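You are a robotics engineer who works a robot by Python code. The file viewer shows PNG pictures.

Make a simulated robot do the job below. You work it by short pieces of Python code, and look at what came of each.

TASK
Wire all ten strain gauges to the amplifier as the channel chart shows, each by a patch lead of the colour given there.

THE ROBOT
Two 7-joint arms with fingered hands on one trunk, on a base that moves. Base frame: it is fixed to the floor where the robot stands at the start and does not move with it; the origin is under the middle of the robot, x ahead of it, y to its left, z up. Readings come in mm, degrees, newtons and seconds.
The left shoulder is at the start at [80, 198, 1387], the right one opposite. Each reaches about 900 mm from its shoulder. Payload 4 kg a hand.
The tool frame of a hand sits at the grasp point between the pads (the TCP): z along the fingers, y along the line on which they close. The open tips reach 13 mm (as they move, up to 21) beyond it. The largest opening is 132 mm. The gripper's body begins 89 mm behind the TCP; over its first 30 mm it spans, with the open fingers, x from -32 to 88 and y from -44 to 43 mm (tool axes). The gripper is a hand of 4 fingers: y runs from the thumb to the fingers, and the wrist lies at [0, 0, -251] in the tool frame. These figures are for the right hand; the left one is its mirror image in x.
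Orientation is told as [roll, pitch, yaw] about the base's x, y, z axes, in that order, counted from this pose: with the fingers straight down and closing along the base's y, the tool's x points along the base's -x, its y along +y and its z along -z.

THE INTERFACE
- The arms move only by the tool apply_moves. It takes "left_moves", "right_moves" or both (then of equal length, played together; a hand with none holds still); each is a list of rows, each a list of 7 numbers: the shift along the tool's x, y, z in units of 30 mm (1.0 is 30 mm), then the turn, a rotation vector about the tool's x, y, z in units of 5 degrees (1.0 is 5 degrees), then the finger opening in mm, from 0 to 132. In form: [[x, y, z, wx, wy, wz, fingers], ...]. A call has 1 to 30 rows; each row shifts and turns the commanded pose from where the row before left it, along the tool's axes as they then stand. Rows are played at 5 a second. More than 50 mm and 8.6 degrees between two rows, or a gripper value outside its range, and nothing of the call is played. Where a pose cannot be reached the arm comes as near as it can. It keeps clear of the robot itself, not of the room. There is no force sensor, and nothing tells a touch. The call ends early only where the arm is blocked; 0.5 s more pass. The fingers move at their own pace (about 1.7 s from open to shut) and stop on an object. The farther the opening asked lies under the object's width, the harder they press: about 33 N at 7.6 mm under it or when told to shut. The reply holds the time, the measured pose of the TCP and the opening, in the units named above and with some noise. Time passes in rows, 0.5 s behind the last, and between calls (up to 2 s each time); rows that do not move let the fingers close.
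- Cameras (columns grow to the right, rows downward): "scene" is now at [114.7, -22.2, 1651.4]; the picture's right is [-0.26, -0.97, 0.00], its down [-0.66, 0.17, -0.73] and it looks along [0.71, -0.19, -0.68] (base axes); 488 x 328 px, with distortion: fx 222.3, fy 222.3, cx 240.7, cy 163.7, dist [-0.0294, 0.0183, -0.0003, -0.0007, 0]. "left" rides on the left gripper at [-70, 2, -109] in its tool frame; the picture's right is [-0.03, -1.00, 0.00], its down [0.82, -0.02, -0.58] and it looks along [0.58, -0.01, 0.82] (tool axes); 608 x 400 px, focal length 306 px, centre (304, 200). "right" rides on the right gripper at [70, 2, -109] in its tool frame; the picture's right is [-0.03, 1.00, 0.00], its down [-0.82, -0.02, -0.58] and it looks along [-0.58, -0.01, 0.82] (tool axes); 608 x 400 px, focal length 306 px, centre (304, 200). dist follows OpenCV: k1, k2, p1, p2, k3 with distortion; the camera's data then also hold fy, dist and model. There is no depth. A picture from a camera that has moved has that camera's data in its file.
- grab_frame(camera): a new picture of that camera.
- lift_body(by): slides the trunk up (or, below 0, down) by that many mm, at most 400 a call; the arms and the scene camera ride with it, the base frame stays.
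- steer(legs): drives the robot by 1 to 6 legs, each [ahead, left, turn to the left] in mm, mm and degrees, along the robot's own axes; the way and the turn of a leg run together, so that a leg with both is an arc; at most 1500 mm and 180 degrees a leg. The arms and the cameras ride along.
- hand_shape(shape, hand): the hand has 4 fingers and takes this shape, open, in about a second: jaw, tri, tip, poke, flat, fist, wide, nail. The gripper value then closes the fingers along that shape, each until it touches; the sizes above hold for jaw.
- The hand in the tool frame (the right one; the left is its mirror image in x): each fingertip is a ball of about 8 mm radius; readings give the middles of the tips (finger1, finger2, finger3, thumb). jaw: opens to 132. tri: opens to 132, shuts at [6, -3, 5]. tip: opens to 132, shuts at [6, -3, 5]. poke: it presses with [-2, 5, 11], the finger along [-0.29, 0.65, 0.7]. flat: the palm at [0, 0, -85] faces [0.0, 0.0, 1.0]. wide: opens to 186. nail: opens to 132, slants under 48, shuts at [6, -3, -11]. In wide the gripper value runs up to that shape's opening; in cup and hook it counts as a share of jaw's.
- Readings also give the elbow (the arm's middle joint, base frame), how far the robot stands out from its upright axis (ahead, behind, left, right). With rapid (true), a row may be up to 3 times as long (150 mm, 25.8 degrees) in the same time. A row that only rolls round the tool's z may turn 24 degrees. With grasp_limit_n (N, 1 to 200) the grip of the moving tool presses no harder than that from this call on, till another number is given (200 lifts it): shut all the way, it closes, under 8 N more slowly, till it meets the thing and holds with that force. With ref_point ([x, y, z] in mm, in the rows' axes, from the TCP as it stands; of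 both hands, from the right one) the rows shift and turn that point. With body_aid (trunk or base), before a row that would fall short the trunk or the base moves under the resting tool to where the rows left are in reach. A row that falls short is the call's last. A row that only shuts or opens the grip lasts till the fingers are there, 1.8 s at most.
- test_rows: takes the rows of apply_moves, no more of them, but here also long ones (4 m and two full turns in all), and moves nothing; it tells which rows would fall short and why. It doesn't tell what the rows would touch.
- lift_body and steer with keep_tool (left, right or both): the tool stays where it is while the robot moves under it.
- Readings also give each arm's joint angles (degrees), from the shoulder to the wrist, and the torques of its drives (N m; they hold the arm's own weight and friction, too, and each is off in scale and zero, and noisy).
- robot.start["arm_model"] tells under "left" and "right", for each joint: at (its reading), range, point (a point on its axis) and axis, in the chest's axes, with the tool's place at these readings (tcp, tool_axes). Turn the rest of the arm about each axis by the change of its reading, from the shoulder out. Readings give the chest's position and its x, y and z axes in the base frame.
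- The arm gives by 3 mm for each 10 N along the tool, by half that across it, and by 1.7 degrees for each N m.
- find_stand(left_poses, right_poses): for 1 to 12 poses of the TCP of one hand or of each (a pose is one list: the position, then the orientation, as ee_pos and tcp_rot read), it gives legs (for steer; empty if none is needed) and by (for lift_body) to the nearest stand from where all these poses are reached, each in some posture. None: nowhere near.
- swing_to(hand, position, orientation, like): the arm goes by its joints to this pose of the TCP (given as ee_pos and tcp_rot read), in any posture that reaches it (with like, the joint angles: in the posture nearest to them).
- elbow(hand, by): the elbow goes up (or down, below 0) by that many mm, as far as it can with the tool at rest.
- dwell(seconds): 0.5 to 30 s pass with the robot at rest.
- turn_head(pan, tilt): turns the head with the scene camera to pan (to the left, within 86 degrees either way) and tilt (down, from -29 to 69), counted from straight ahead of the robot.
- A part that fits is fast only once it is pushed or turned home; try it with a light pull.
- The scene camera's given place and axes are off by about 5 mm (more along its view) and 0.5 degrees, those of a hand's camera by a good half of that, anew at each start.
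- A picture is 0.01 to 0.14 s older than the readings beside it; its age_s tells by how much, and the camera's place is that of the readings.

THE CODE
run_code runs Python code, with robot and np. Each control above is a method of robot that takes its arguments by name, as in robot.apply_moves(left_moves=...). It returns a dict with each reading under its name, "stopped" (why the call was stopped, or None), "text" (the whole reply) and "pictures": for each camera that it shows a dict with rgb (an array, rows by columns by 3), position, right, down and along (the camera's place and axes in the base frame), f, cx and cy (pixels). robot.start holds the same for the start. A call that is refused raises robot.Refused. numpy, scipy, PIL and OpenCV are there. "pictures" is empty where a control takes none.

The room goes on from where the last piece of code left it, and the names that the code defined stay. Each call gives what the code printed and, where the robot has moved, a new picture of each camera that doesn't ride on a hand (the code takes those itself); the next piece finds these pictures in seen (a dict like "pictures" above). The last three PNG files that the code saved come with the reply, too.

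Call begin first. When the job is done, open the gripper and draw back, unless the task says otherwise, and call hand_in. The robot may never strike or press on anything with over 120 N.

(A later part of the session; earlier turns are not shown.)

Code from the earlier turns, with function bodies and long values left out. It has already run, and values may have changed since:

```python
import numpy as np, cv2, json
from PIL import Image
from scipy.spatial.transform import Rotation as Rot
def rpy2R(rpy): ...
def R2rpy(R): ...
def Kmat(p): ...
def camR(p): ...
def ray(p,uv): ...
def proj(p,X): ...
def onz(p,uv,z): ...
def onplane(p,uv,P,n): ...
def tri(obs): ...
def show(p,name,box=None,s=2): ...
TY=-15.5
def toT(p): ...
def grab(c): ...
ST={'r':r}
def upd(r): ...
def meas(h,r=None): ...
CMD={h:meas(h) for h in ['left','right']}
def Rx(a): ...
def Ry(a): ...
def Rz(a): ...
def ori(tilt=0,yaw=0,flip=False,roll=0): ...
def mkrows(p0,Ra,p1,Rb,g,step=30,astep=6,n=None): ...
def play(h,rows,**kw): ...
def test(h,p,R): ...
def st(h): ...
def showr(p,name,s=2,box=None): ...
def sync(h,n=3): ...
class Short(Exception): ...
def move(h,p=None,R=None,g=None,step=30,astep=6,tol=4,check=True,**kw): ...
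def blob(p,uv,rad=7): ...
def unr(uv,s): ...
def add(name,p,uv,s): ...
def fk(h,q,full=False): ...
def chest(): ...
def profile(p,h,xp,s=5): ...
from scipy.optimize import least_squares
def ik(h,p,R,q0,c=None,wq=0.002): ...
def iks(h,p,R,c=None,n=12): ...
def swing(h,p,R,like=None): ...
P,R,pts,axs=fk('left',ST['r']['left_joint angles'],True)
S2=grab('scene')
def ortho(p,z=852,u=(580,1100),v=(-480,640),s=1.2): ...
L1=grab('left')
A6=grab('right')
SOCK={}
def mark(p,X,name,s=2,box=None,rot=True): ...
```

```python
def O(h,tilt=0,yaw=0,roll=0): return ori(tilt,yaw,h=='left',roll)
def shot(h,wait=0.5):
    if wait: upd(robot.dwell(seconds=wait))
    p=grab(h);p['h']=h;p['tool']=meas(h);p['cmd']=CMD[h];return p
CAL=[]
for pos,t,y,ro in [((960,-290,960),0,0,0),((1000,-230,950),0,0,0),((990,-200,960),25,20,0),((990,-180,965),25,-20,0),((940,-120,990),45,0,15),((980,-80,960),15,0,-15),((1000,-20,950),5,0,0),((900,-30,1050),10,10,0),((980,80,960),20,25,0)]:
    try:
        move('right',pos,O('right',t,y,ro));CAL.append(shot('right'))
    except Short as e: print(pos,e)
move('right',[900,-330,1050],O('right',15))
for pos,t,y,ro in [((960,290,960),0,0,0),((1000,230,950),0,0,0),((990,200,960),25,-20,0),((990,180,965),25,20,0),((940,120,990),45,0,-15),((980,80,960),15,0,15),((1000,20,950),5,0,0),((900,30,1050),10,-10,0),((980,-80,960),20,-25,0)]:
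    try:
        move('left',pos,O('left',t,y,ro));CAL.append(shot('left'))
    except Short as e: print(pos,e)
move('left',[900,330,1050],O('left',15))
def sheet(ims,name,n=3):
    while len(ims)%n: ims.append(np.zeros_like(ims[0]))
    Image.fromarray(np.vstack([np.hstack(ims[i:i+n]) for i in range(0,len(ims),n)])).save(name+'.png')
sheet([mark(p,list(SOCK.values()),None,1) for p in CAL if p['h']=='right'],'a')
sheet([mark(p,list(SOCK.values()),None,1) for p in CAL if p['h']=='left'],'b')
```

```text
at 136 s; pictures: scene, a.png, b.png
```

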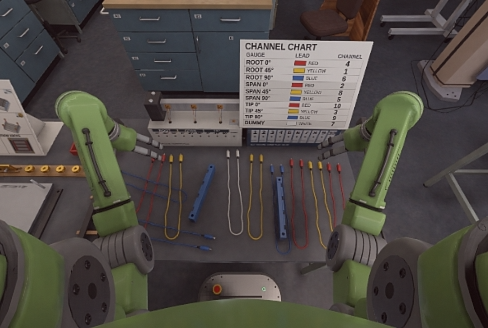

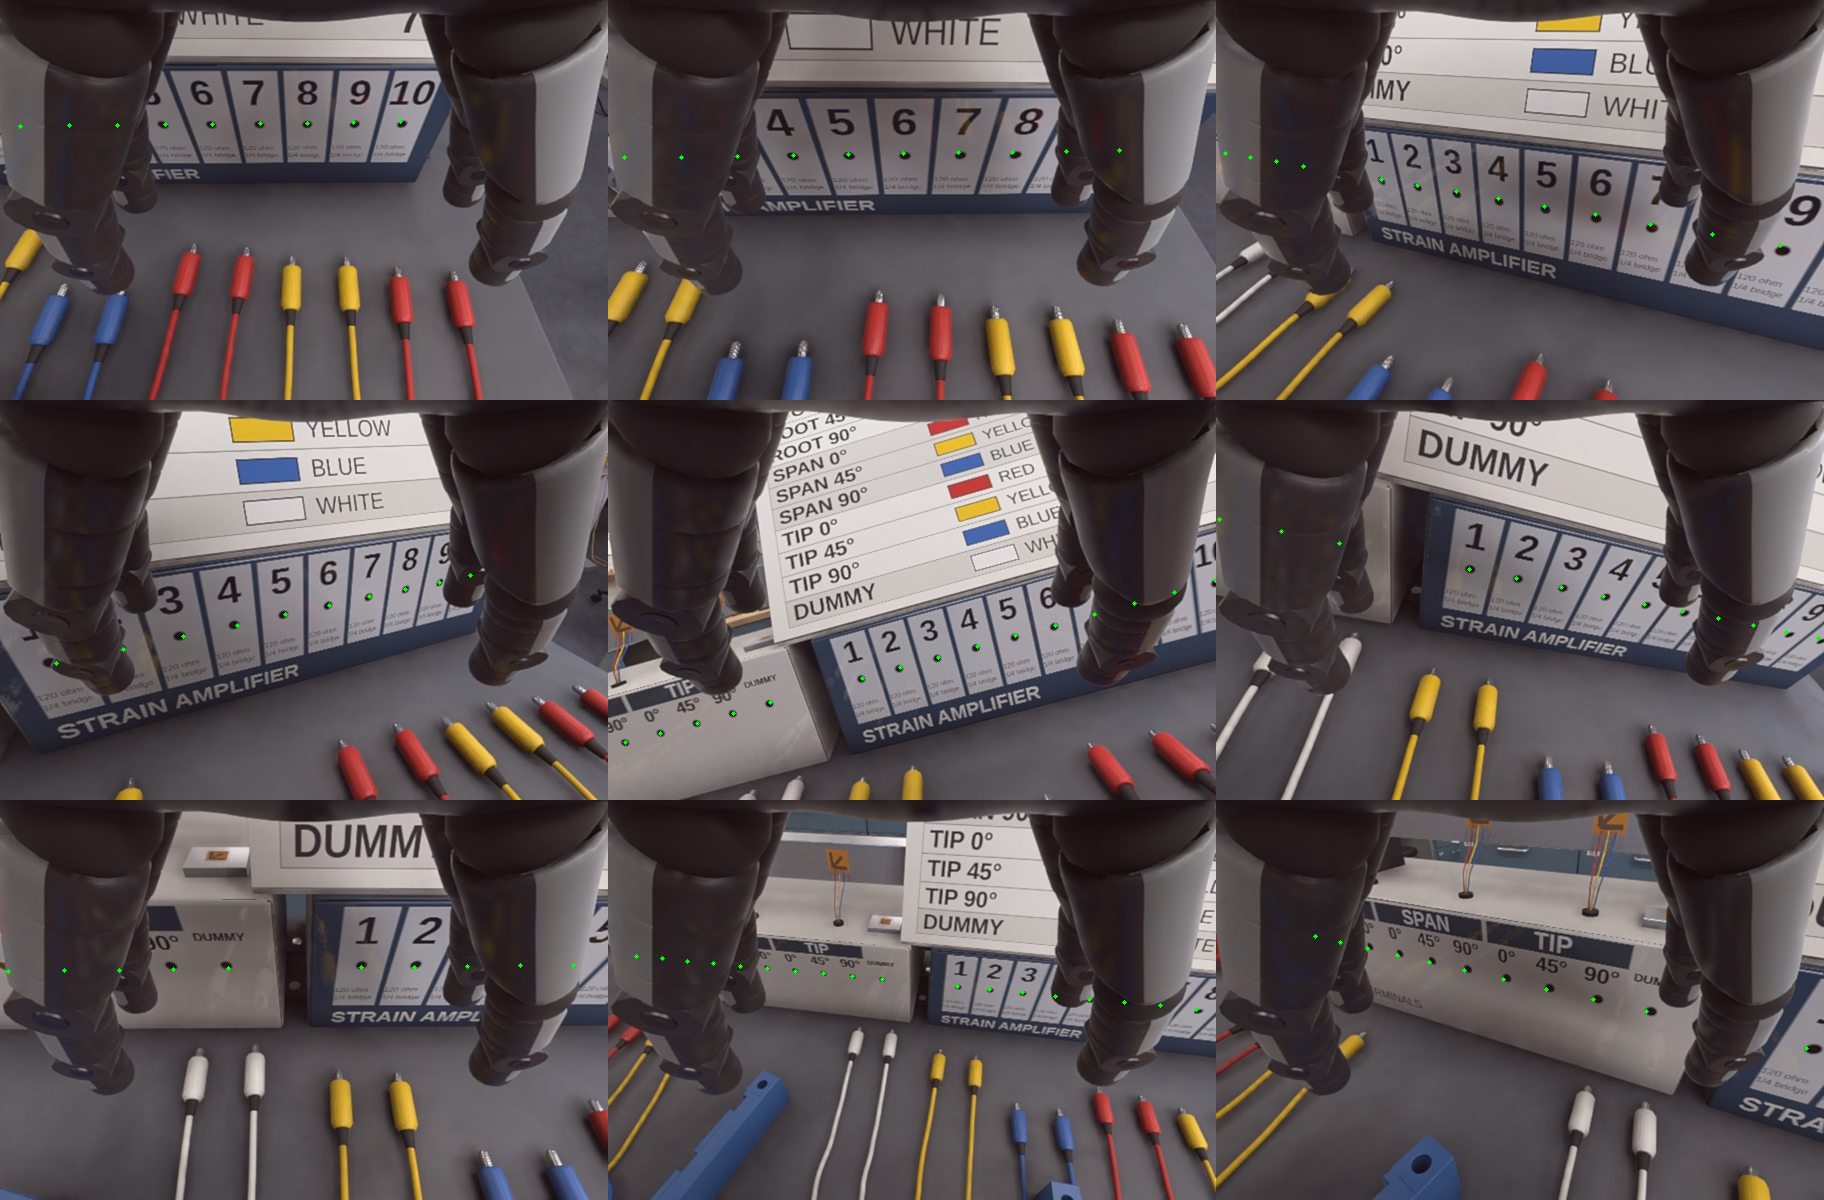

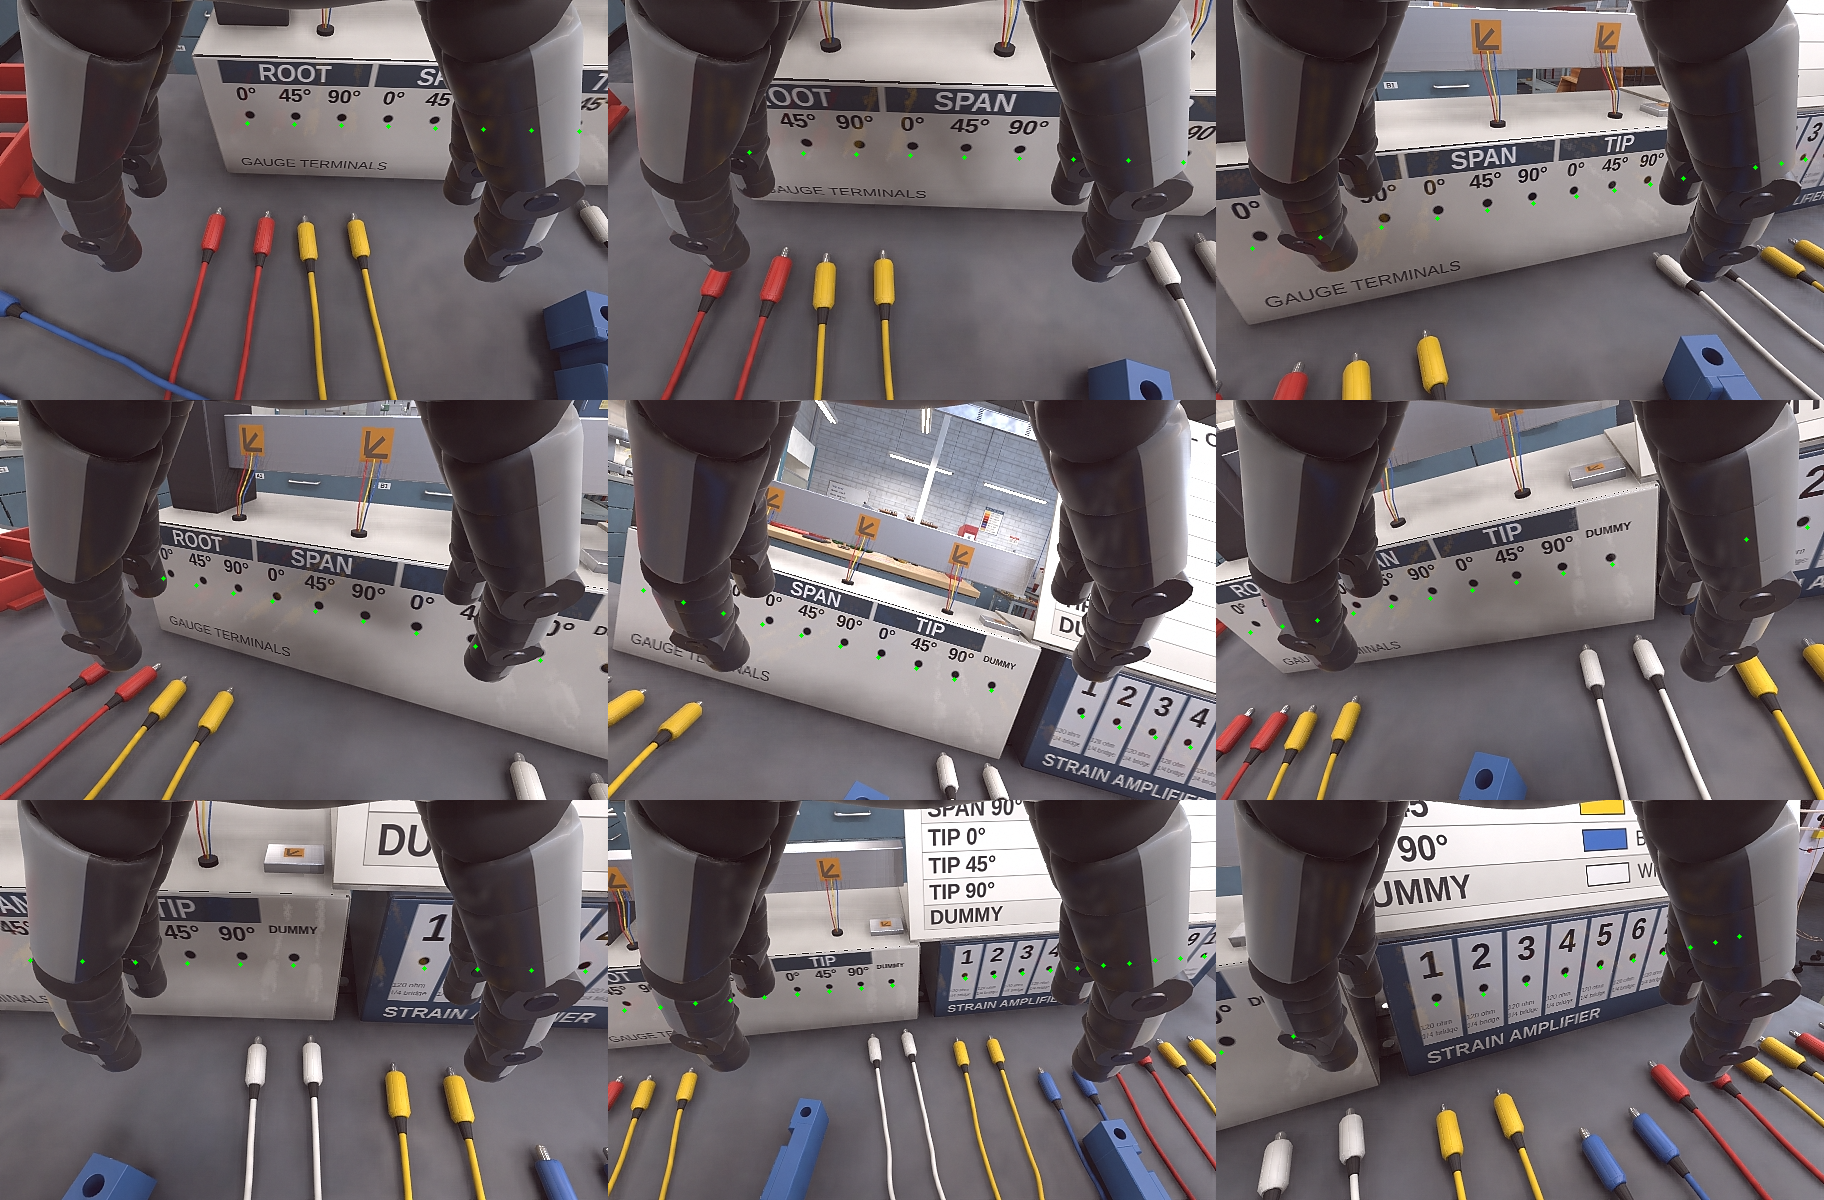

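```python
from scipy import ndimage as ndi
def pj(p,X):
    Y=(np.asarray(X,float)-p['position'])@camR(p)
    return Y[...,:2]/Y[...,2:]*p['f']+[p['cx'],p['cy']]
def samp(img,uv):
    return cv2.remap(img,uv[...,0].astype(np.float32),uv[...,1].astype(np.float32),cv2.INTER_LINEAR)
def findsock(p,X,rng=6,res=0.25):
    g=p['rgb'].astype(np.float32).mean(2)
    a=np.arange(-rng-7,rng+7.01,res);A,B=np.meshgrid(a,a)
    P=X+np.stack([0*A,A,B],-1)
    if ((X-p['position'])@p['along'])<30: return None
    uv=pj(p,P)
    if uv[...,0].min()<0 or uv[...,0].max()>607 or uv[...,1].min()<0 or uv[...,1].max()>399: return None
    im=samp(g,uv)
    k=np.arange(-6.5,6.51,res);rr=np.hypot(*np.meshgrid(k,k))
    T=(1/(1+np.exp(-(rr-3.3)/0.35))).astype(np.float32)
    m=cv2.matchTemplate(im,T,cv2.TM_CCOEFF_NORMED)
    j,i=np.unravel_index(m.argmax(),m.shape)
    if m[j,i]<0.88 or min(i,j)==0 or max(i,j)==m.shape[0]-1: return None
    w=im[j:j+len(k),i:i+len(k)]
    if w[rr>5].mean()<70 or w[rr<2].mean()>0.55*w[rr>5].mean(): return None
    di=(m[j,i-1]-m[j,i+1])/(2*(m[j,i-1]-2*m[j,i]+m[j,i+1]));dj=(m[j-1,i]-m[j+1,i])/(2*(m[j-1,i]-2*m[j,i]+m[j+1,i]))
    o=np.array([0,a[0]+(i+di)*res+6.5,a[0]+(j+dj)*res+6.5])
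    return pj(p,X+o)
OBS=[]
for i,p in enumerate(CAL):
    n=0
    for k,X in SOCK.items():
        uv=findsock(p,X,8)
        if uv is not None: OBS.append((i,k,uv));n+=1
    print(i,n,end='; ')
def sockm(s):
    d={}
    for k in range(1,11):
        for nm,b,off in (('g',s[0:3],(10-k)),('c',s[3:6],-(k-1))):
            d[nm+str(k)]=b+off*s[7]*np.array([np.sin(s[6]),np.cos(s[6]),s[8]])
    return d
def corr(p,x):
    q=dict(p);C=camR(p);q['position']=p['position']+C@x[:3];C=C@Rot.from_rotvec(np.radians(x[3:6])).as_matrix()
    q['right'],q['down'],q['along']=C.T
    if len(x)>6:q['f']=p['f']*(1+x[6]/100)
    return q
def resid(x):
    S=sockm(x[:9]);cs=[]
    for i,p in enumerate(CAL):
        q=corr(p,x[9:16] if p['h']=='right' else x[16:23]);d=x[23+6*i:29+6*i]
        cs.append(corr(q,d))
    r=[(pj(cs[i],S[k])-uv)/0.2 for i,k,uv in OBS]
    pr=np.r_[x[9:23]/np.tile([3,3,3,.5,.5,.5,.5],2),x[23:]/np.tile([.6,.6,.6,.12,.12,.12],len(CAL))]
    return np.r_[np.ravel(r),pr]
x0=np.r_[SOCK['g10'],SOCK['c1'],0,34,0,np.zeros(14+6*len(CAL))]
sol=least_squares(resid,x0,loss='soft_l1',x_scale='jac');x=sol.x
print();print(x[:6],np.degrees(x[6]),x[7],x[8]*1000);print(x[9:16],x[16:23]);print(x[23:].reshape(-1,6));print(np.sqrt(np.mean(sol.fun[:2*len(OBS)]**2))*.2)
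cov=np.linalg.inv(sol.jac.T@sol.jac);print(np.sqrt(np.diag(cov))[:23])
```

```text
0 6; 1 5; 2 7; 3 7; 4 10; 5 7; 6 4; 7 8; 8 8; 9 4; 10 1; 11 7; 12 6; 13 11; 14 7; 15 4; 16 8; 17 6; 
[1068.02   26.44  921.1  1067.14  -57.51  921.01] 0.5800892036953402 33.950864943614214 1.4736476357956232
[ 0.51  4.01  2.36 -0.06 -0.33 -0.    0.04] [-0.36 -0.33 -2.37 -0.12 -0.02 -0.02  0.06]
[[ 0.06  0.02 -0.57 -0.02  0.05  0.04]
 [ 0.84  0.37 -0.57 -0.05  0.06 -0.05]
 [-0.16  0.81 -0.64 -0.08 -0.06  0.  ]
 [-0.25 -0.71  0.75  0.07 -0.05 -0.  ]
 [-0.1   0.04  0.1  -0.    0.02 -0.04]
 [ 0.17  0.14 -0.06 -0.01 -0.    0.05]
 [-0.55 -0.65  0.58  0.08 -0.05  0.04]
 [ 0.    0.14 -0.08 -0.03 -0.01 -0.01]
 [ 0.2  -0.14  0.91  0.04  0.02 -0.04]
 [-0.06 -0.12 -0.46  0.   -0.03  0.02]
 [ 0.44  0.11  0.11 -0.01  0.06 -0.01]
 [ 0.18  0.14  0.22 -0.04  0.04 -0.07]
 [-0.33  0.48 -0.63 -0.11 -0.05  0.07]
 [ 0.09  0.17 -0.49 -0.01 -0.01  0.04]
 [-0.02 -0.2  -0.01  0.04 -0.   -0.02]
 [-0.06 -0.2   0.38  0.03  0.01 -0.02]
 [-0.65 -0.03  0.43  0.02 -0.08  0.02]
 [ 0.25 -0.31  0.12  0.04  0.05 -0.02]]
0.04799257064769419
[0.73 0.85 0.78 0.73 0.85 0.78 0.   0.06 0.   0.91 0.88 1.12 0.17 0.1  0.1  0.33 0.96 0.93 1.14 0.18 0.11 0.1  0.37]
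at 136 s; pictures: none, as the robot has not moved
```

```python
CX={'right':x[9:16].copy(),'left':x[16:23].copy()}
dT=Rz(np.degrees(x[6]))      # old table -> new table
TY=TY-np.degrees(x[6]);RT=Rz(TY);print(TY)
SOCK={k:dT@v for k,v in sockm(x[:9]).items()}
for k in ['g1','g10','c1','c10']: print(k,SOCK[k])
def rot(p):
    q=dict(p)
    for k in ['position','right','down','along']: q[k]=dT@p[k]
    return q
CALc=[rot(corr(corr(p,CX[p['h']]),x[23+6*i:29+6*i])) for i,p in enumerate(CAL)]
S2=rot(S2)
for h in CMD: CMD[h]=(dT@CMD[h][0],dT@CMD[h][1])
def grab(c):
    p=toT(robot.grab_frame(camera=c)['pictures'][c])
    return corr(p,CX[c]) if c in CX else p
# plug height from consistency of views
ims=[ortho(CALc[i],858,(960,1050),(240,380),5) for i in (9,10,12)]+[ortho(CALc[i],858,(920,1010),(-260,-120),5) for i in (1,3,0)]
sheet([ims[i] for i in (0,3,1,4,2,5)],'a',2)
```

```text
-16.08008920369534
g1 [1067.69  342.81  921.55]
g10 [1067.69   37.25  921.1 ]
c1 [1067.67  -46.7   921.01]
c10 [1067.67 -352.26  920.56]
at 136 s; pictures: a.png
```

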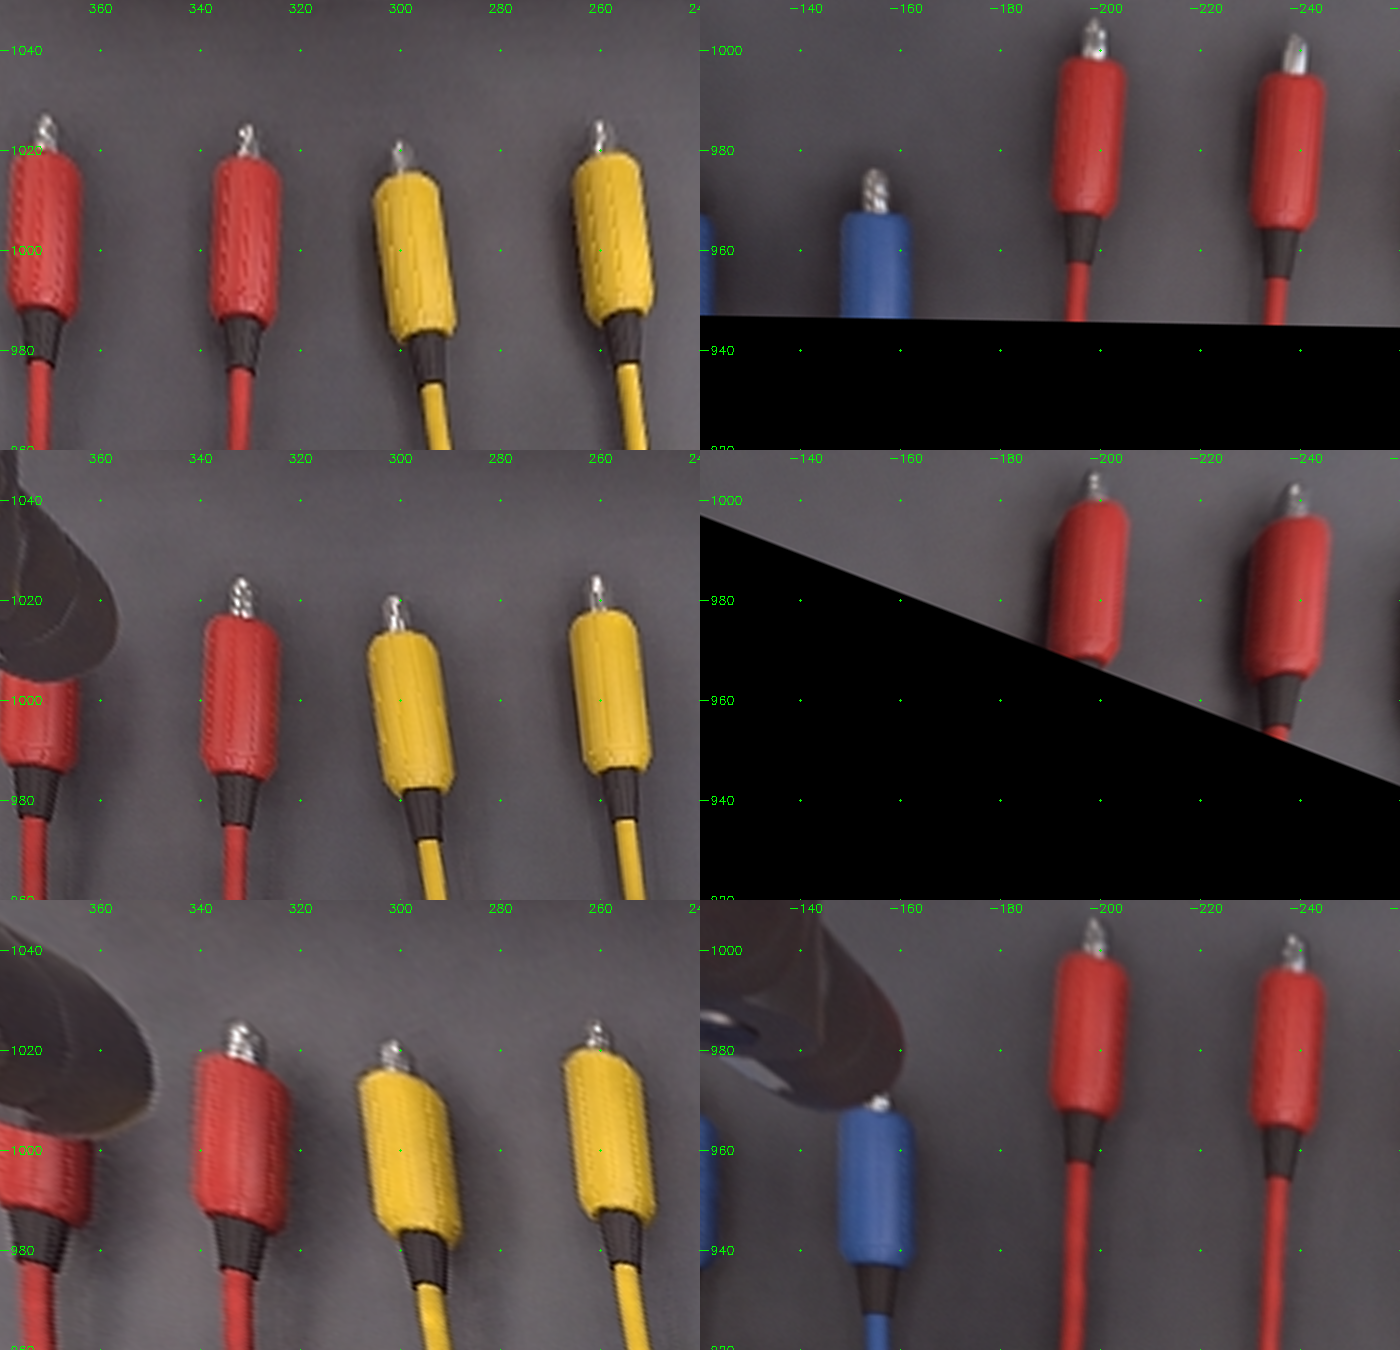

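```python
ZT=851.5;ZP=858.
show(ortho(CALc[15],858,(960,1060),(-100,80),6),'a',s=1)
move('left',[940,100,1000],O('left',0),g=21)
move('left',[985,-34,915],O('left',0));st('left')
p=shot('left');showr(p,'b',2.5)
show(ortho(p,858,(960,1060),(-100,20),8),'c',s=1)
```

```text
left p [984.74 -35.43 916.4 ] err [-0.26 -1.43  1.4 ] aerr [-0.2   0.2   0.28] w 21.2 q [-25.9, 27.3, 40.3, 24.2, 36.8, -112.0, -27.9]
at 141 s; pictures: scene, a.png, b.png, c.png
```

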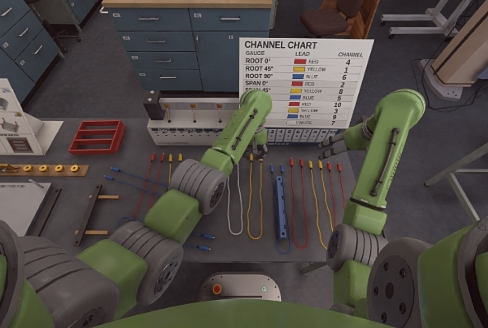

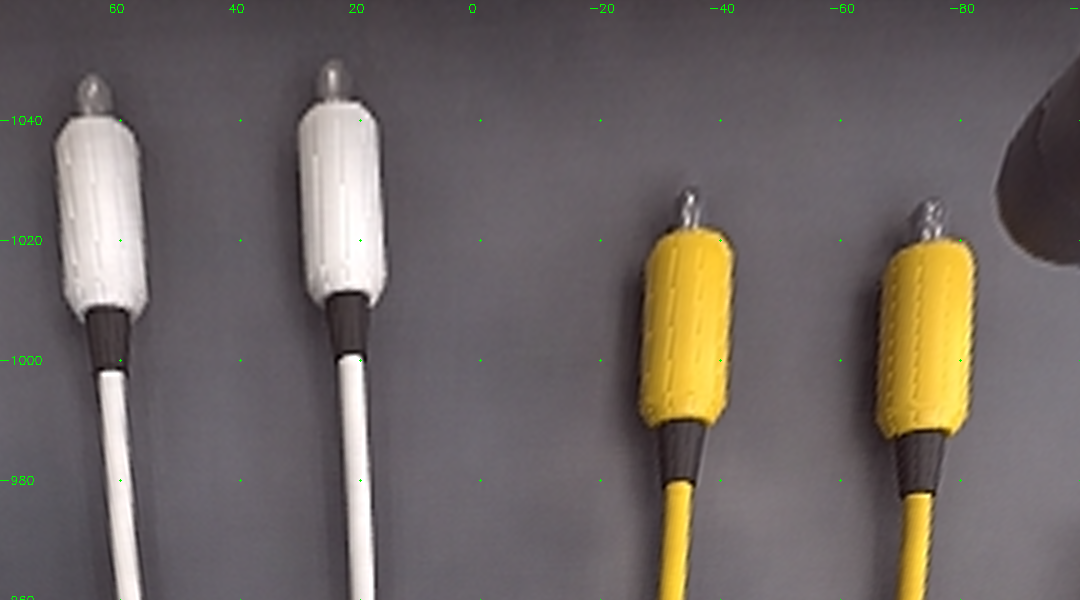

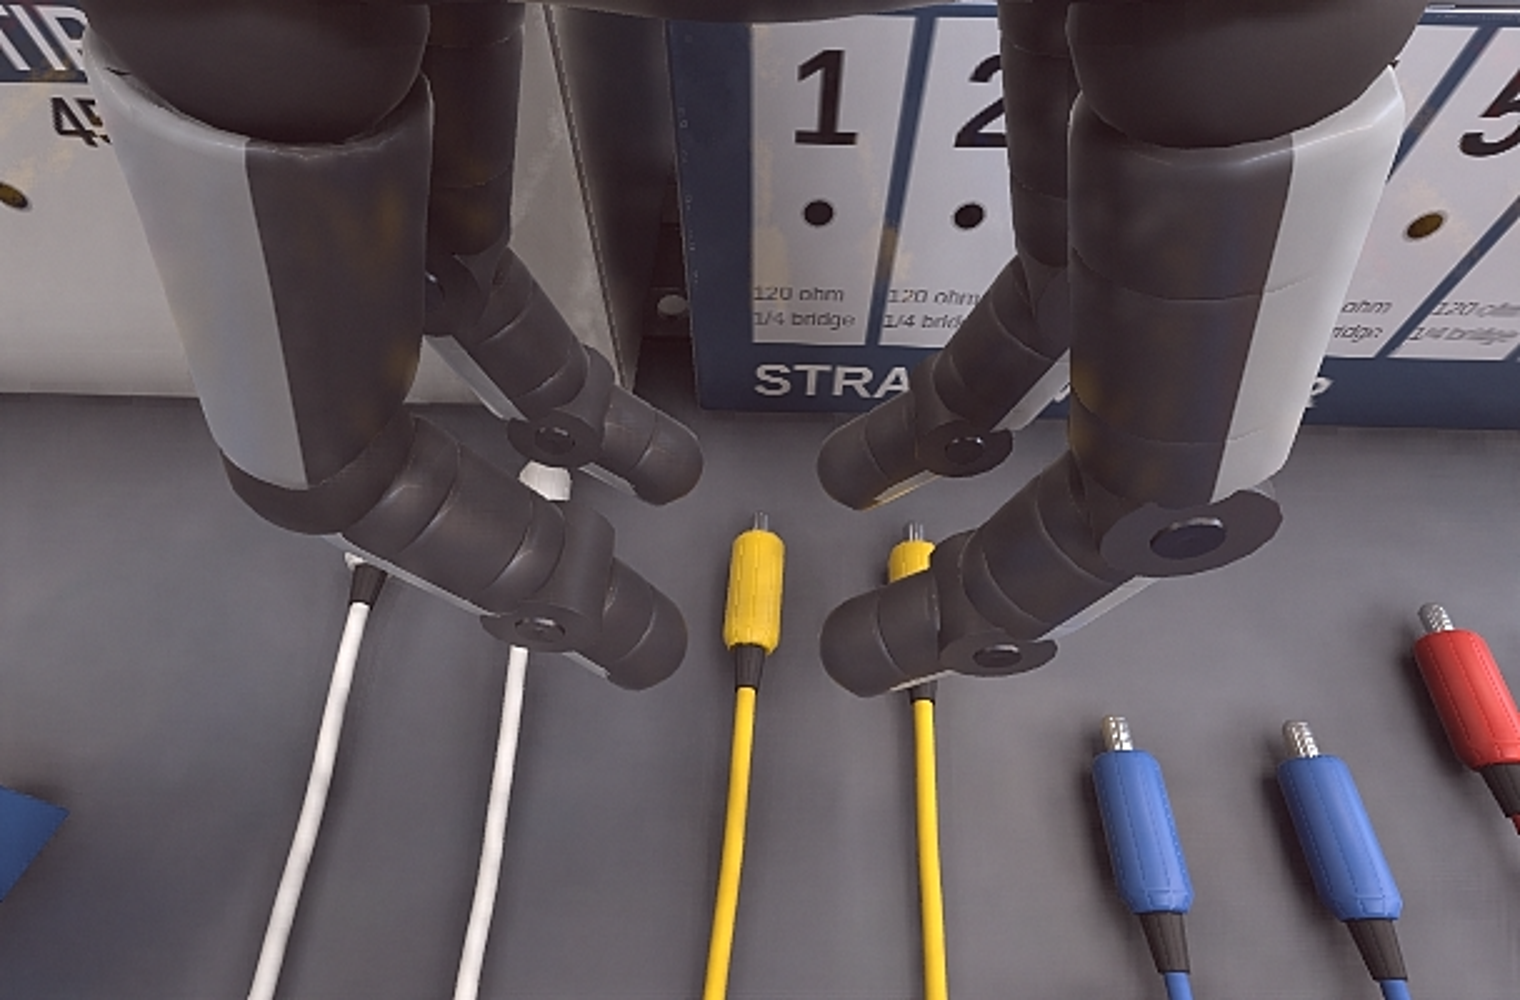

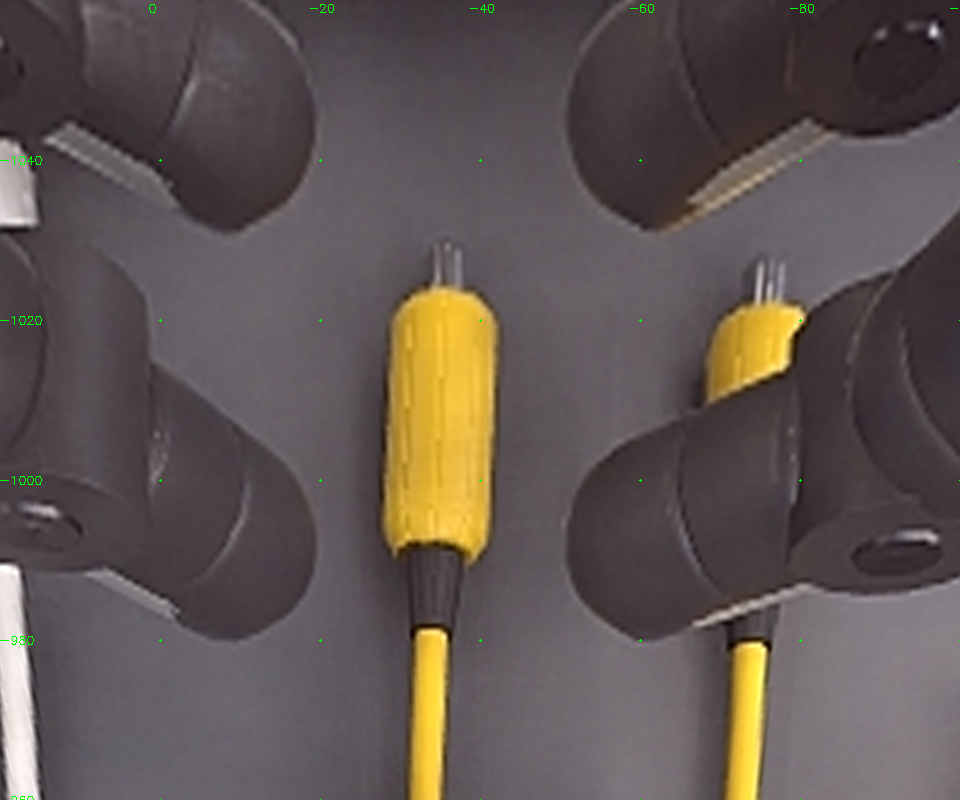

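```python
def cscore(p,col):
    a=p['rgb'].astype(np.float32);R,G,B=a[...,0],a[...,1],a[...,2]
    return {'Y':(R+G)/2-B,'R':R-(G+B)/2,'B':B-R,'W':a.min(2)}[col]
PG=dict(r=6.5,L=30.,rf=5.5,cf=1.0,rr=5.0,cr=3.0)
def pdir(yaw,pit): 
    y,t=np.radians([yaw,pit]);return np.array([np.cos(y)*np.cos(t),np.sin(y)*np.cos(t),np.sin(t)])
def ringpts(F,d,G=None,n=48):
    G=G or PG
    e1=np.cross([0,0,1.],d);e1/=np.linalg.norm(e1);e2=np.cross(d,e1)
    th=np.linspace(0,2*np.pi,n,endpoint=False);c=np.cos(th)[:,None]*e1+np.sin(th)[:,None]*e2
    return np.vstack([F+s*d+r*c for s,r in ((0,G['rf']),(-G['cf'],G['r']),(-G['L']+G['cr'],G['r']),(-G['L'],G['rr']))])
def hull(p,F,d,G=None):
    uv=pj(p,ringpts(F,d,G)).astype(np.float32)
    return cv2.convexHull(uv).astype(np.float32)
def edges(p,col,F,d,rng=4,G=None,n=70):
    H=hull(p,F,d,G)[:,0].astype(float);H=np.vstack([H,H[:1]])
    L=np.r_[0,np.cumsum(np.linalg.norm(np.diff(H,axis=0),axis=1))]
    f=lambda t:np.stack([np.interp(t%L[-1],L,H[:,0]),np.interp(t%L[-1],L,H[:,1])],1)
    t=np.linspace(0,L[-1],n,endpoint=False);P=f(t);T=f(t+1)-f(t-1);N=np.stack([T[:,1],-T[:,0]],1);N/=np.linalg.norm(N,axis=1)[:,None]
    if ((P-P.mean(0))*N).sum()<0:N=-N
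    # drop points at the boot
    a,b=pj(p,F-29*d),pj(p,F-42*d);sc=p['f']/((F-30*d-p['position'])@p['along'])
    tt=np.clip((P-a)@(b-a)/((b-a)@(b-a)),0,1);ok=np.linalg.norm(P-a-tt[:,None]*(b-a),axis=1)>4.8*sc
    k=np.arange(-rng-2,rng+2.01,.25)
    pr=samp(cscore(p,col),P[:,None]+k[None,:,None]*N[:,None])
    g=-ndi.gaussian_filter1d(pr,2.5,axis=1,order=1)*4;g[:,:8]=0;g[:,-8:]=0
    i=np.clip(g.argmax(1),1,len(k)-2);ar=np.arange(n);gm=g[ar,i]
    off=(g[ar,i-1]-g[ar,i+1])/(2*(g[ar,i-1]-2*gm+g[ar,i+1])-1e-6)
    ok&=(gm>max(4,0.25*np.percentile(gm,75)))&(i>8)&(i<len(k)-9)
    return (P+(k[i]+off*.25)[:,None]*N)[ok]
def sdist(p,F,d,E,G=None):
    H=hull(p,F,d,G)
    return np.array([cv2.pointPolygonTest(H,(float(a),float(b)),True) for a,b in E])
def fitplug(ps,col,x0,sig=(20,20,.01,30,.01),rngs=(8,5,3,2),prior=None):
    x0=np.array(x0,float);x=x0.copy()
    for rng in rngs:
        Es=[edges(p,col,x[:3],pdir(*x[3:]),rng) for p in ps]
        def f(y):
            y=y+x-10
            return np.r_[np.concatenate([sdist(p,y[:3],pdir(*y[3:]),E) for p,E in zip(ps,Es)])/.4,(y-x0)/sig,prior(y) if prior else []]
        s=least_squares(f,np.full(5,10.),loss='soft_l1',diff_step=2e-3);x=s.x+x-10
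    n=sum(map(len,Es))
    return x,float(np.median(np.abs(s.fun[:n]))*.4),n,Es
def drawplug(p,x,s=5,half=50,E=None,extra=None):
    d=pdir(*x[3:]);c=pj(p,x[:3]-10*d);x0,y0=int(c[0])-half,int(c[1])-half
    M=np.array([[-s,0,s*(x0+2*half)],[0,-s,s*(y0+2*half)]],float)
    a=cv2.warpAffine(p['rgb'],M,(2*half*s,2*half*s),flags=cv2.INTER_CUBIC)
    T=lambda uv:(np.atleast_2d(uv)@M[:,:2].T+M[:,2])
    for q in T(hull(p,x[:3],d)[:,0]): cv2.circle(a,tuple(int(round(v)) for v in q),1,(0,255,0),-1)
    for q in T(pj(p,[x[:3]+PIN*d,x[:3]-40*d])): cv2.circle(a,tuple(int(round(v)) for v in q),2,(0,255,255),-1)
    if E is not None:
        for q in T(E): cv2.circle(a,tuple(int(round(v)) for v in q),1,(255,0,255),-1)
    if extra is not None:
        for q in T(pj(p,extra)): cv2.circle(a,tuple(int(round(v)) for v in q),2,(255,0,0),-1)
    return a
PIN=9.
ps=[CALc[5],CALc[6],CALc[15],CALc[17],p]
xx,e,n,Es=fitplug(ps,'Y',[1020,-35,858,-3,0],sig=(20,20,5,30,5));print(xx,e,n)
for q in ps: print(fitplug([q],'Y',xx)[:3])
sheet([drawplug(q,xx,E=E) for q,E in zip(ps,Es)],'a')
```

```text
[1019.33  -35.2   857.21   -2.84   -1.52] 0.17850729858902797 297
(array([1019.41,  -34.95,  857.21,   -2.36,   -1.52]), 0.0780760554562745, 61)
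(array([1019.12,  -35.14,  857.21,   -2.85,   -1.52]), 0.09409087996277846, 60)
(array([1019.19,  -35.26,  857.21,   -3.03,   -1.52]), 0.10718951379291619, 61)
(array([1019.33,  -35.05,  857.21,   -2.66,   -1.52]), 0.1305847360206944, 60)
(array([1020.64,  -35.63,  857.21,   -2.39,   -1.52]), 0.13819858715618633, 61)
at 141 s; pictures: a.png
```

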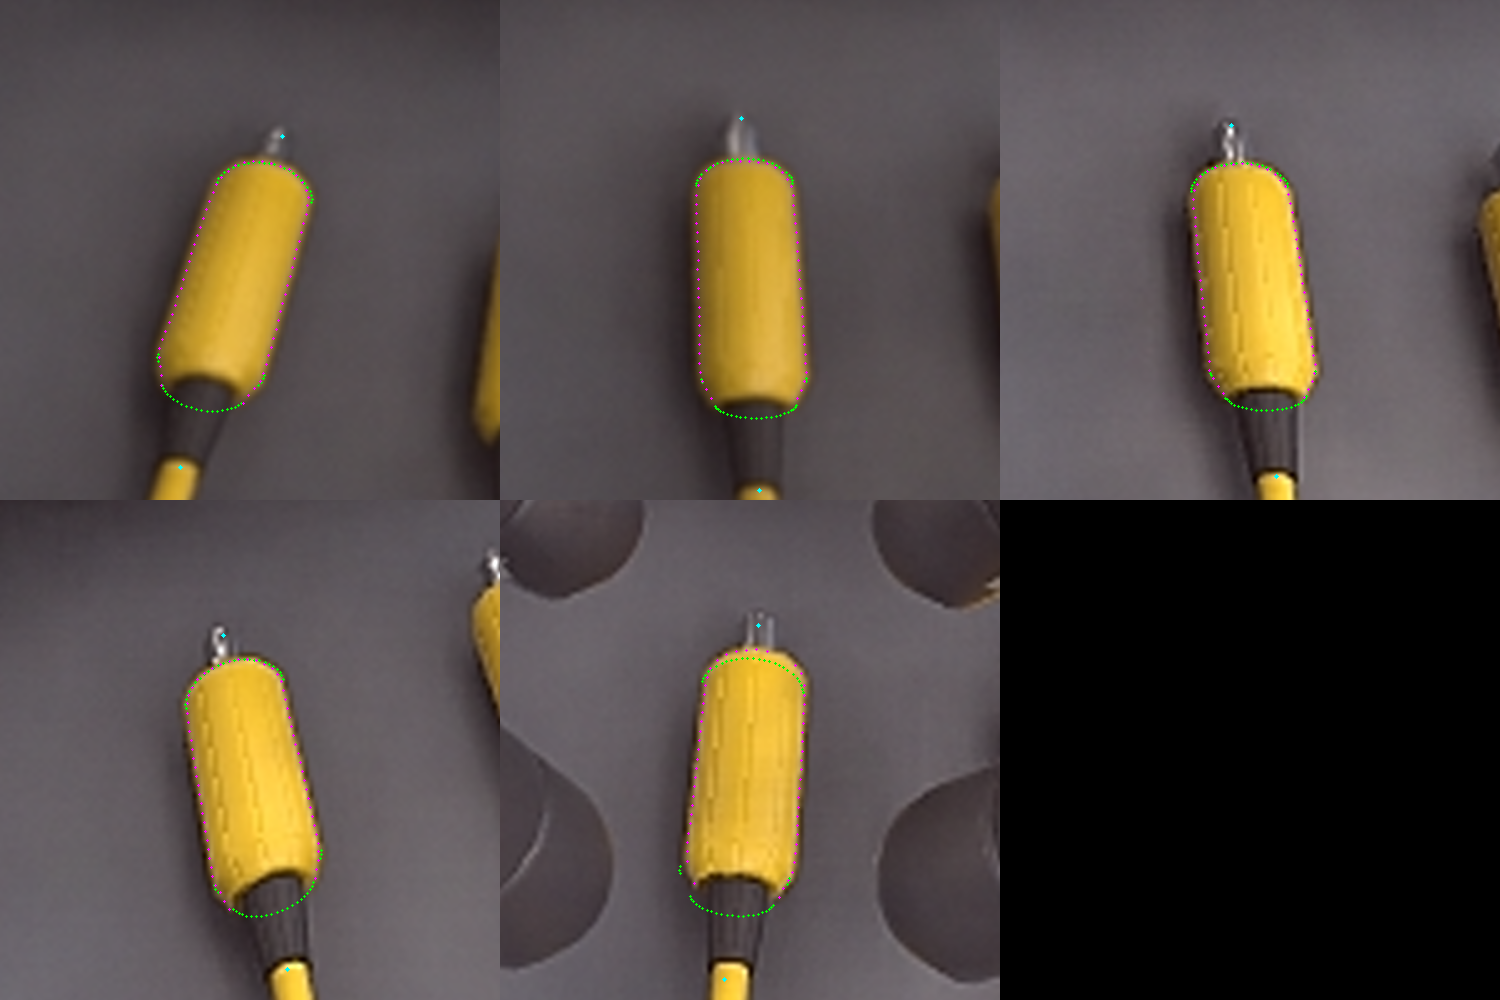

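```python
PIN=10.;ZP=857.7;ZT=851.2
MNT={}
for h in ['left','right']:
    ts=[];Rs=[]
    for q in CAL:
        if q['h']==h:
            c=corr(q,CX[h]);P,R=q['tool'];ts.append(R.T@(c['position']-P));Rs.append(R.T@camR(c))
    MNT[h]=(np.mean(ts,0),Rot.from_matrix(Rs).mean().as_matrix());print(h,MNT[h][0],np.std(ts,0))
def toolof(p):
    t,C=MNT[p['h']];R=camR(p)@C.T;return p['position']-R@t,R
def hframe(p):
    # hand frame: origin at middle between the front fingertips; axes forward,left,up
    P,R=toolof(p);H=R@O(p['h']).T
    return P+H@[18,0,-5],H
SP=-18.
def tcp_for(h,xp,dz=0):
    d=pdir(xp[3],0);return np.r_[(xp[:3]+(SP-18)*d)[:2],ZT+13.3+dz],O(h,0,xp[3])
def rel(h,p,P,R,**kw):
    # move so that the true tool (as in picture p) comes to P,R
    P0,Ra=toolof(p);c,C=p['cmd']
    move(h,c+(P-P0),R@Ra.T@C,**kw)
h='left'
xp=fitplug([p],'Y',[1020,-35,ZP,-3,0])[0]
rel(h,p,*tcp_for(h,xp,18),step=15)
p=shot(h);xp,e,n,Es=fitplug([p],'Y',xp);print(xp,e,n);i1=drawplug(p,xp,4,70)
rel(h,p,*tcp_for(h,xp,0),step=6)
p=shot(h);xp,e,n,Es=fitplug([p],'Y',xp);print(xp,e,n);i2=drawplug(p,xp,4,70);st(h)
o,H=hframe(p);print('F in hand',H.T@(xp[:3]-o))
move(h,g=0,grasp_limit_n=20)
p=shot(h);xp,e,n,Es=fitplug([p],'Y',xp);print(xp,e,n);i3=drawplug(p,xp,4,70);st(h);print(ST['r']['left_fingertips'])
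sheet([i1,i2,i3],'a');showr(p,'b',2)
```

```text
left [ -70.36    2.22 -110.65] [0.92 0.64 0.92]
right [  65.43    2.19 -108.86] [0.66 0.57 0.73]
[1019.64  -35.67  857.7    -2.65    0.  ] 0.16648143537101148 60
[1020.07  -35.88  857.7    -2.57   -0.  ] 0.16787034189333566 60
left p [983.38 -34.68 865.5 ] err [-0.05 -1.45  1.1 ] aerr [-0.08 -0.06 -0.14] w 21.2 q [-26.1, 29.9, 31.7, 22.9, 31.2, -101.3, -36.1]
F in hand [18.64  0.92 -2.81]
[1020.38  -37.01  857.7    -2.4     0.  ] 0.20156892670358553 40
left p [983.28 -34.71 865.6 ] err [-0.14 -1.48  1.2 ] aerr [-0.08 -0.06 -0.14] w 0.0 q [-26.1, 29.9, 31.7, 22.9, 31.2, -101.3, -36.1]
[[-17.7, 6.3, 5.7], [18.7, 11.0, 3.9], [17.4, -11.6, 4.0], [-17.4, -4.9, 6.2]]
at 147 s; pictures: scene, a.png, b.png
```

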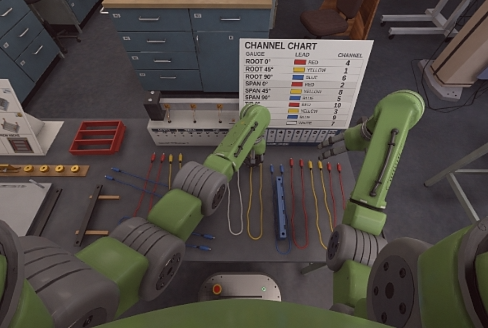

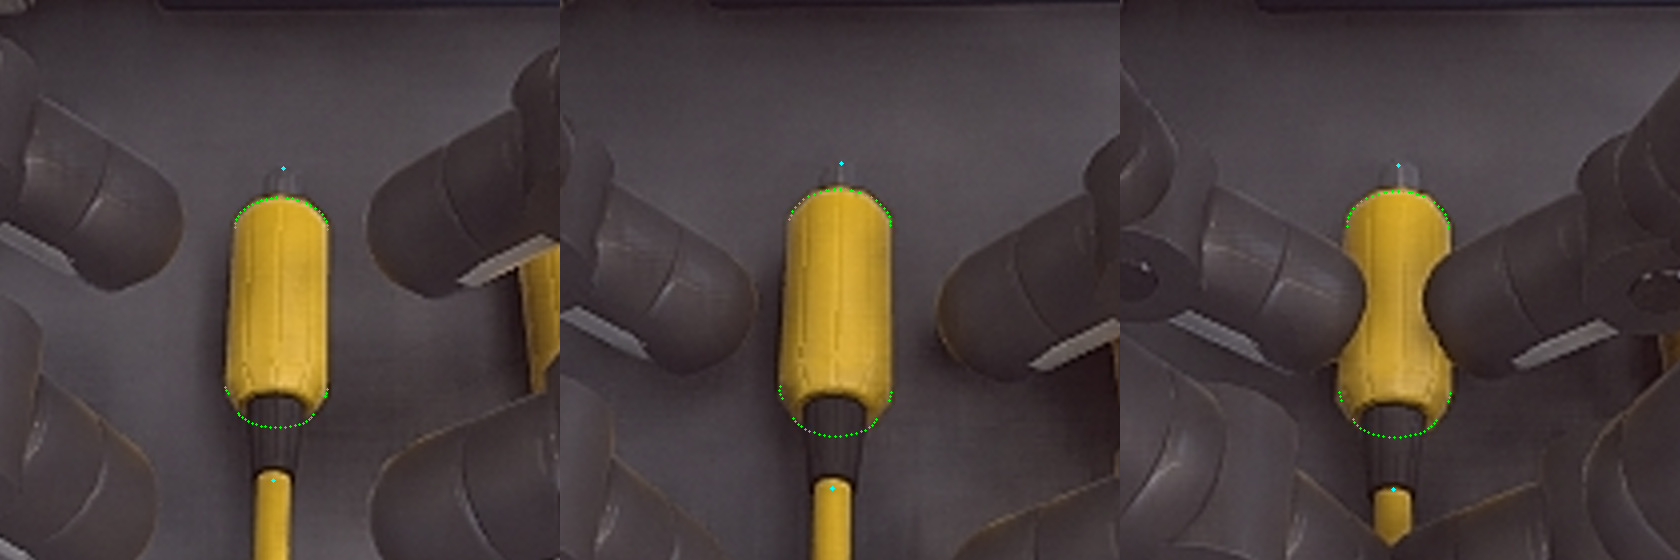

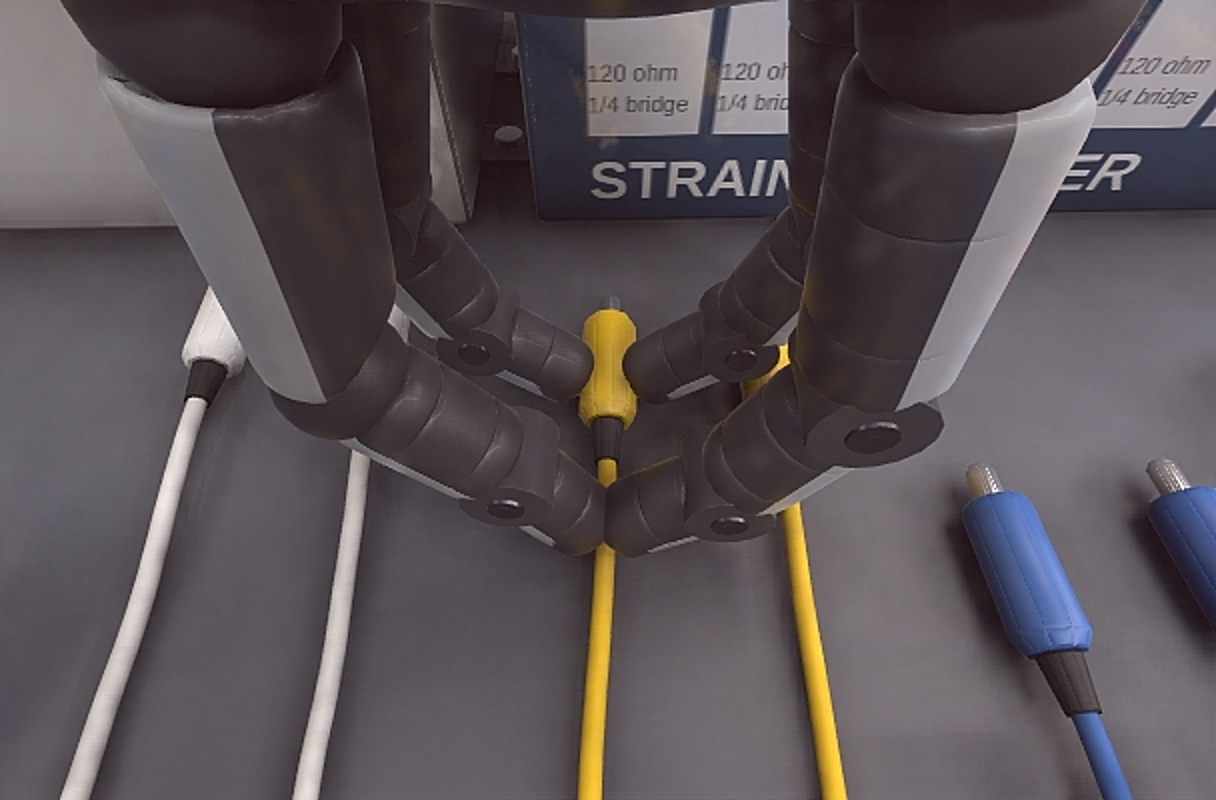

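```python
def inhand(p,x):
    o,H=hframe(p);d=H.T@pdir(*x[3:]);return np.r_[H.T@(x[:3]-o),np.degrees(np.arctan2(d[1],d[0])),np.degrees(np.arcsin(d[2]))]
def outhand(p,y):
    o,H=hframe(p);d=H@pdir(*y[3:]);return np.r_[o+H@y[:3],np.degrees(np.arctan2(d[1],d[0])),np.degrees(np.arcsin(d[2]))]
y0=inhand(p,xp);print(y0)
ims=[]
for dz in (15,45):
    move(h,CMD[h][0]+[0,0,dz],step=6)
    p=shot(h);xp,e,n,Es=fitplug([p],'Y',outhand(p,y0),sig=(3,3,2,10,20),rngs=(4,3,2));print(inhand(p,xp),e,n);ims.append(drawplug(p,xp,4,70))
sheet(ims,'a',2);showr(p,'b',2);st(h)
```

```text
[19.06 -0.31 -2.8   0.55 -0.27]
[19.08 -0.33 -2.48  0.38  2.09] 0.2232109302817783 40
[18.96 -0.34 -2.32  0.33  2.67] 0.191320977030961 40
left p [982.58 -34.08 925.3 ] err [-0.84 -0.85  0.9 ] aerr [-0.08 -0.06 -0.14] w 0.0 q [-26.1, 25.3, 44.2, 22.0, 35.9, -111.1, -31.4]
at 151 s; pictures: scene, a.png, b.png
```

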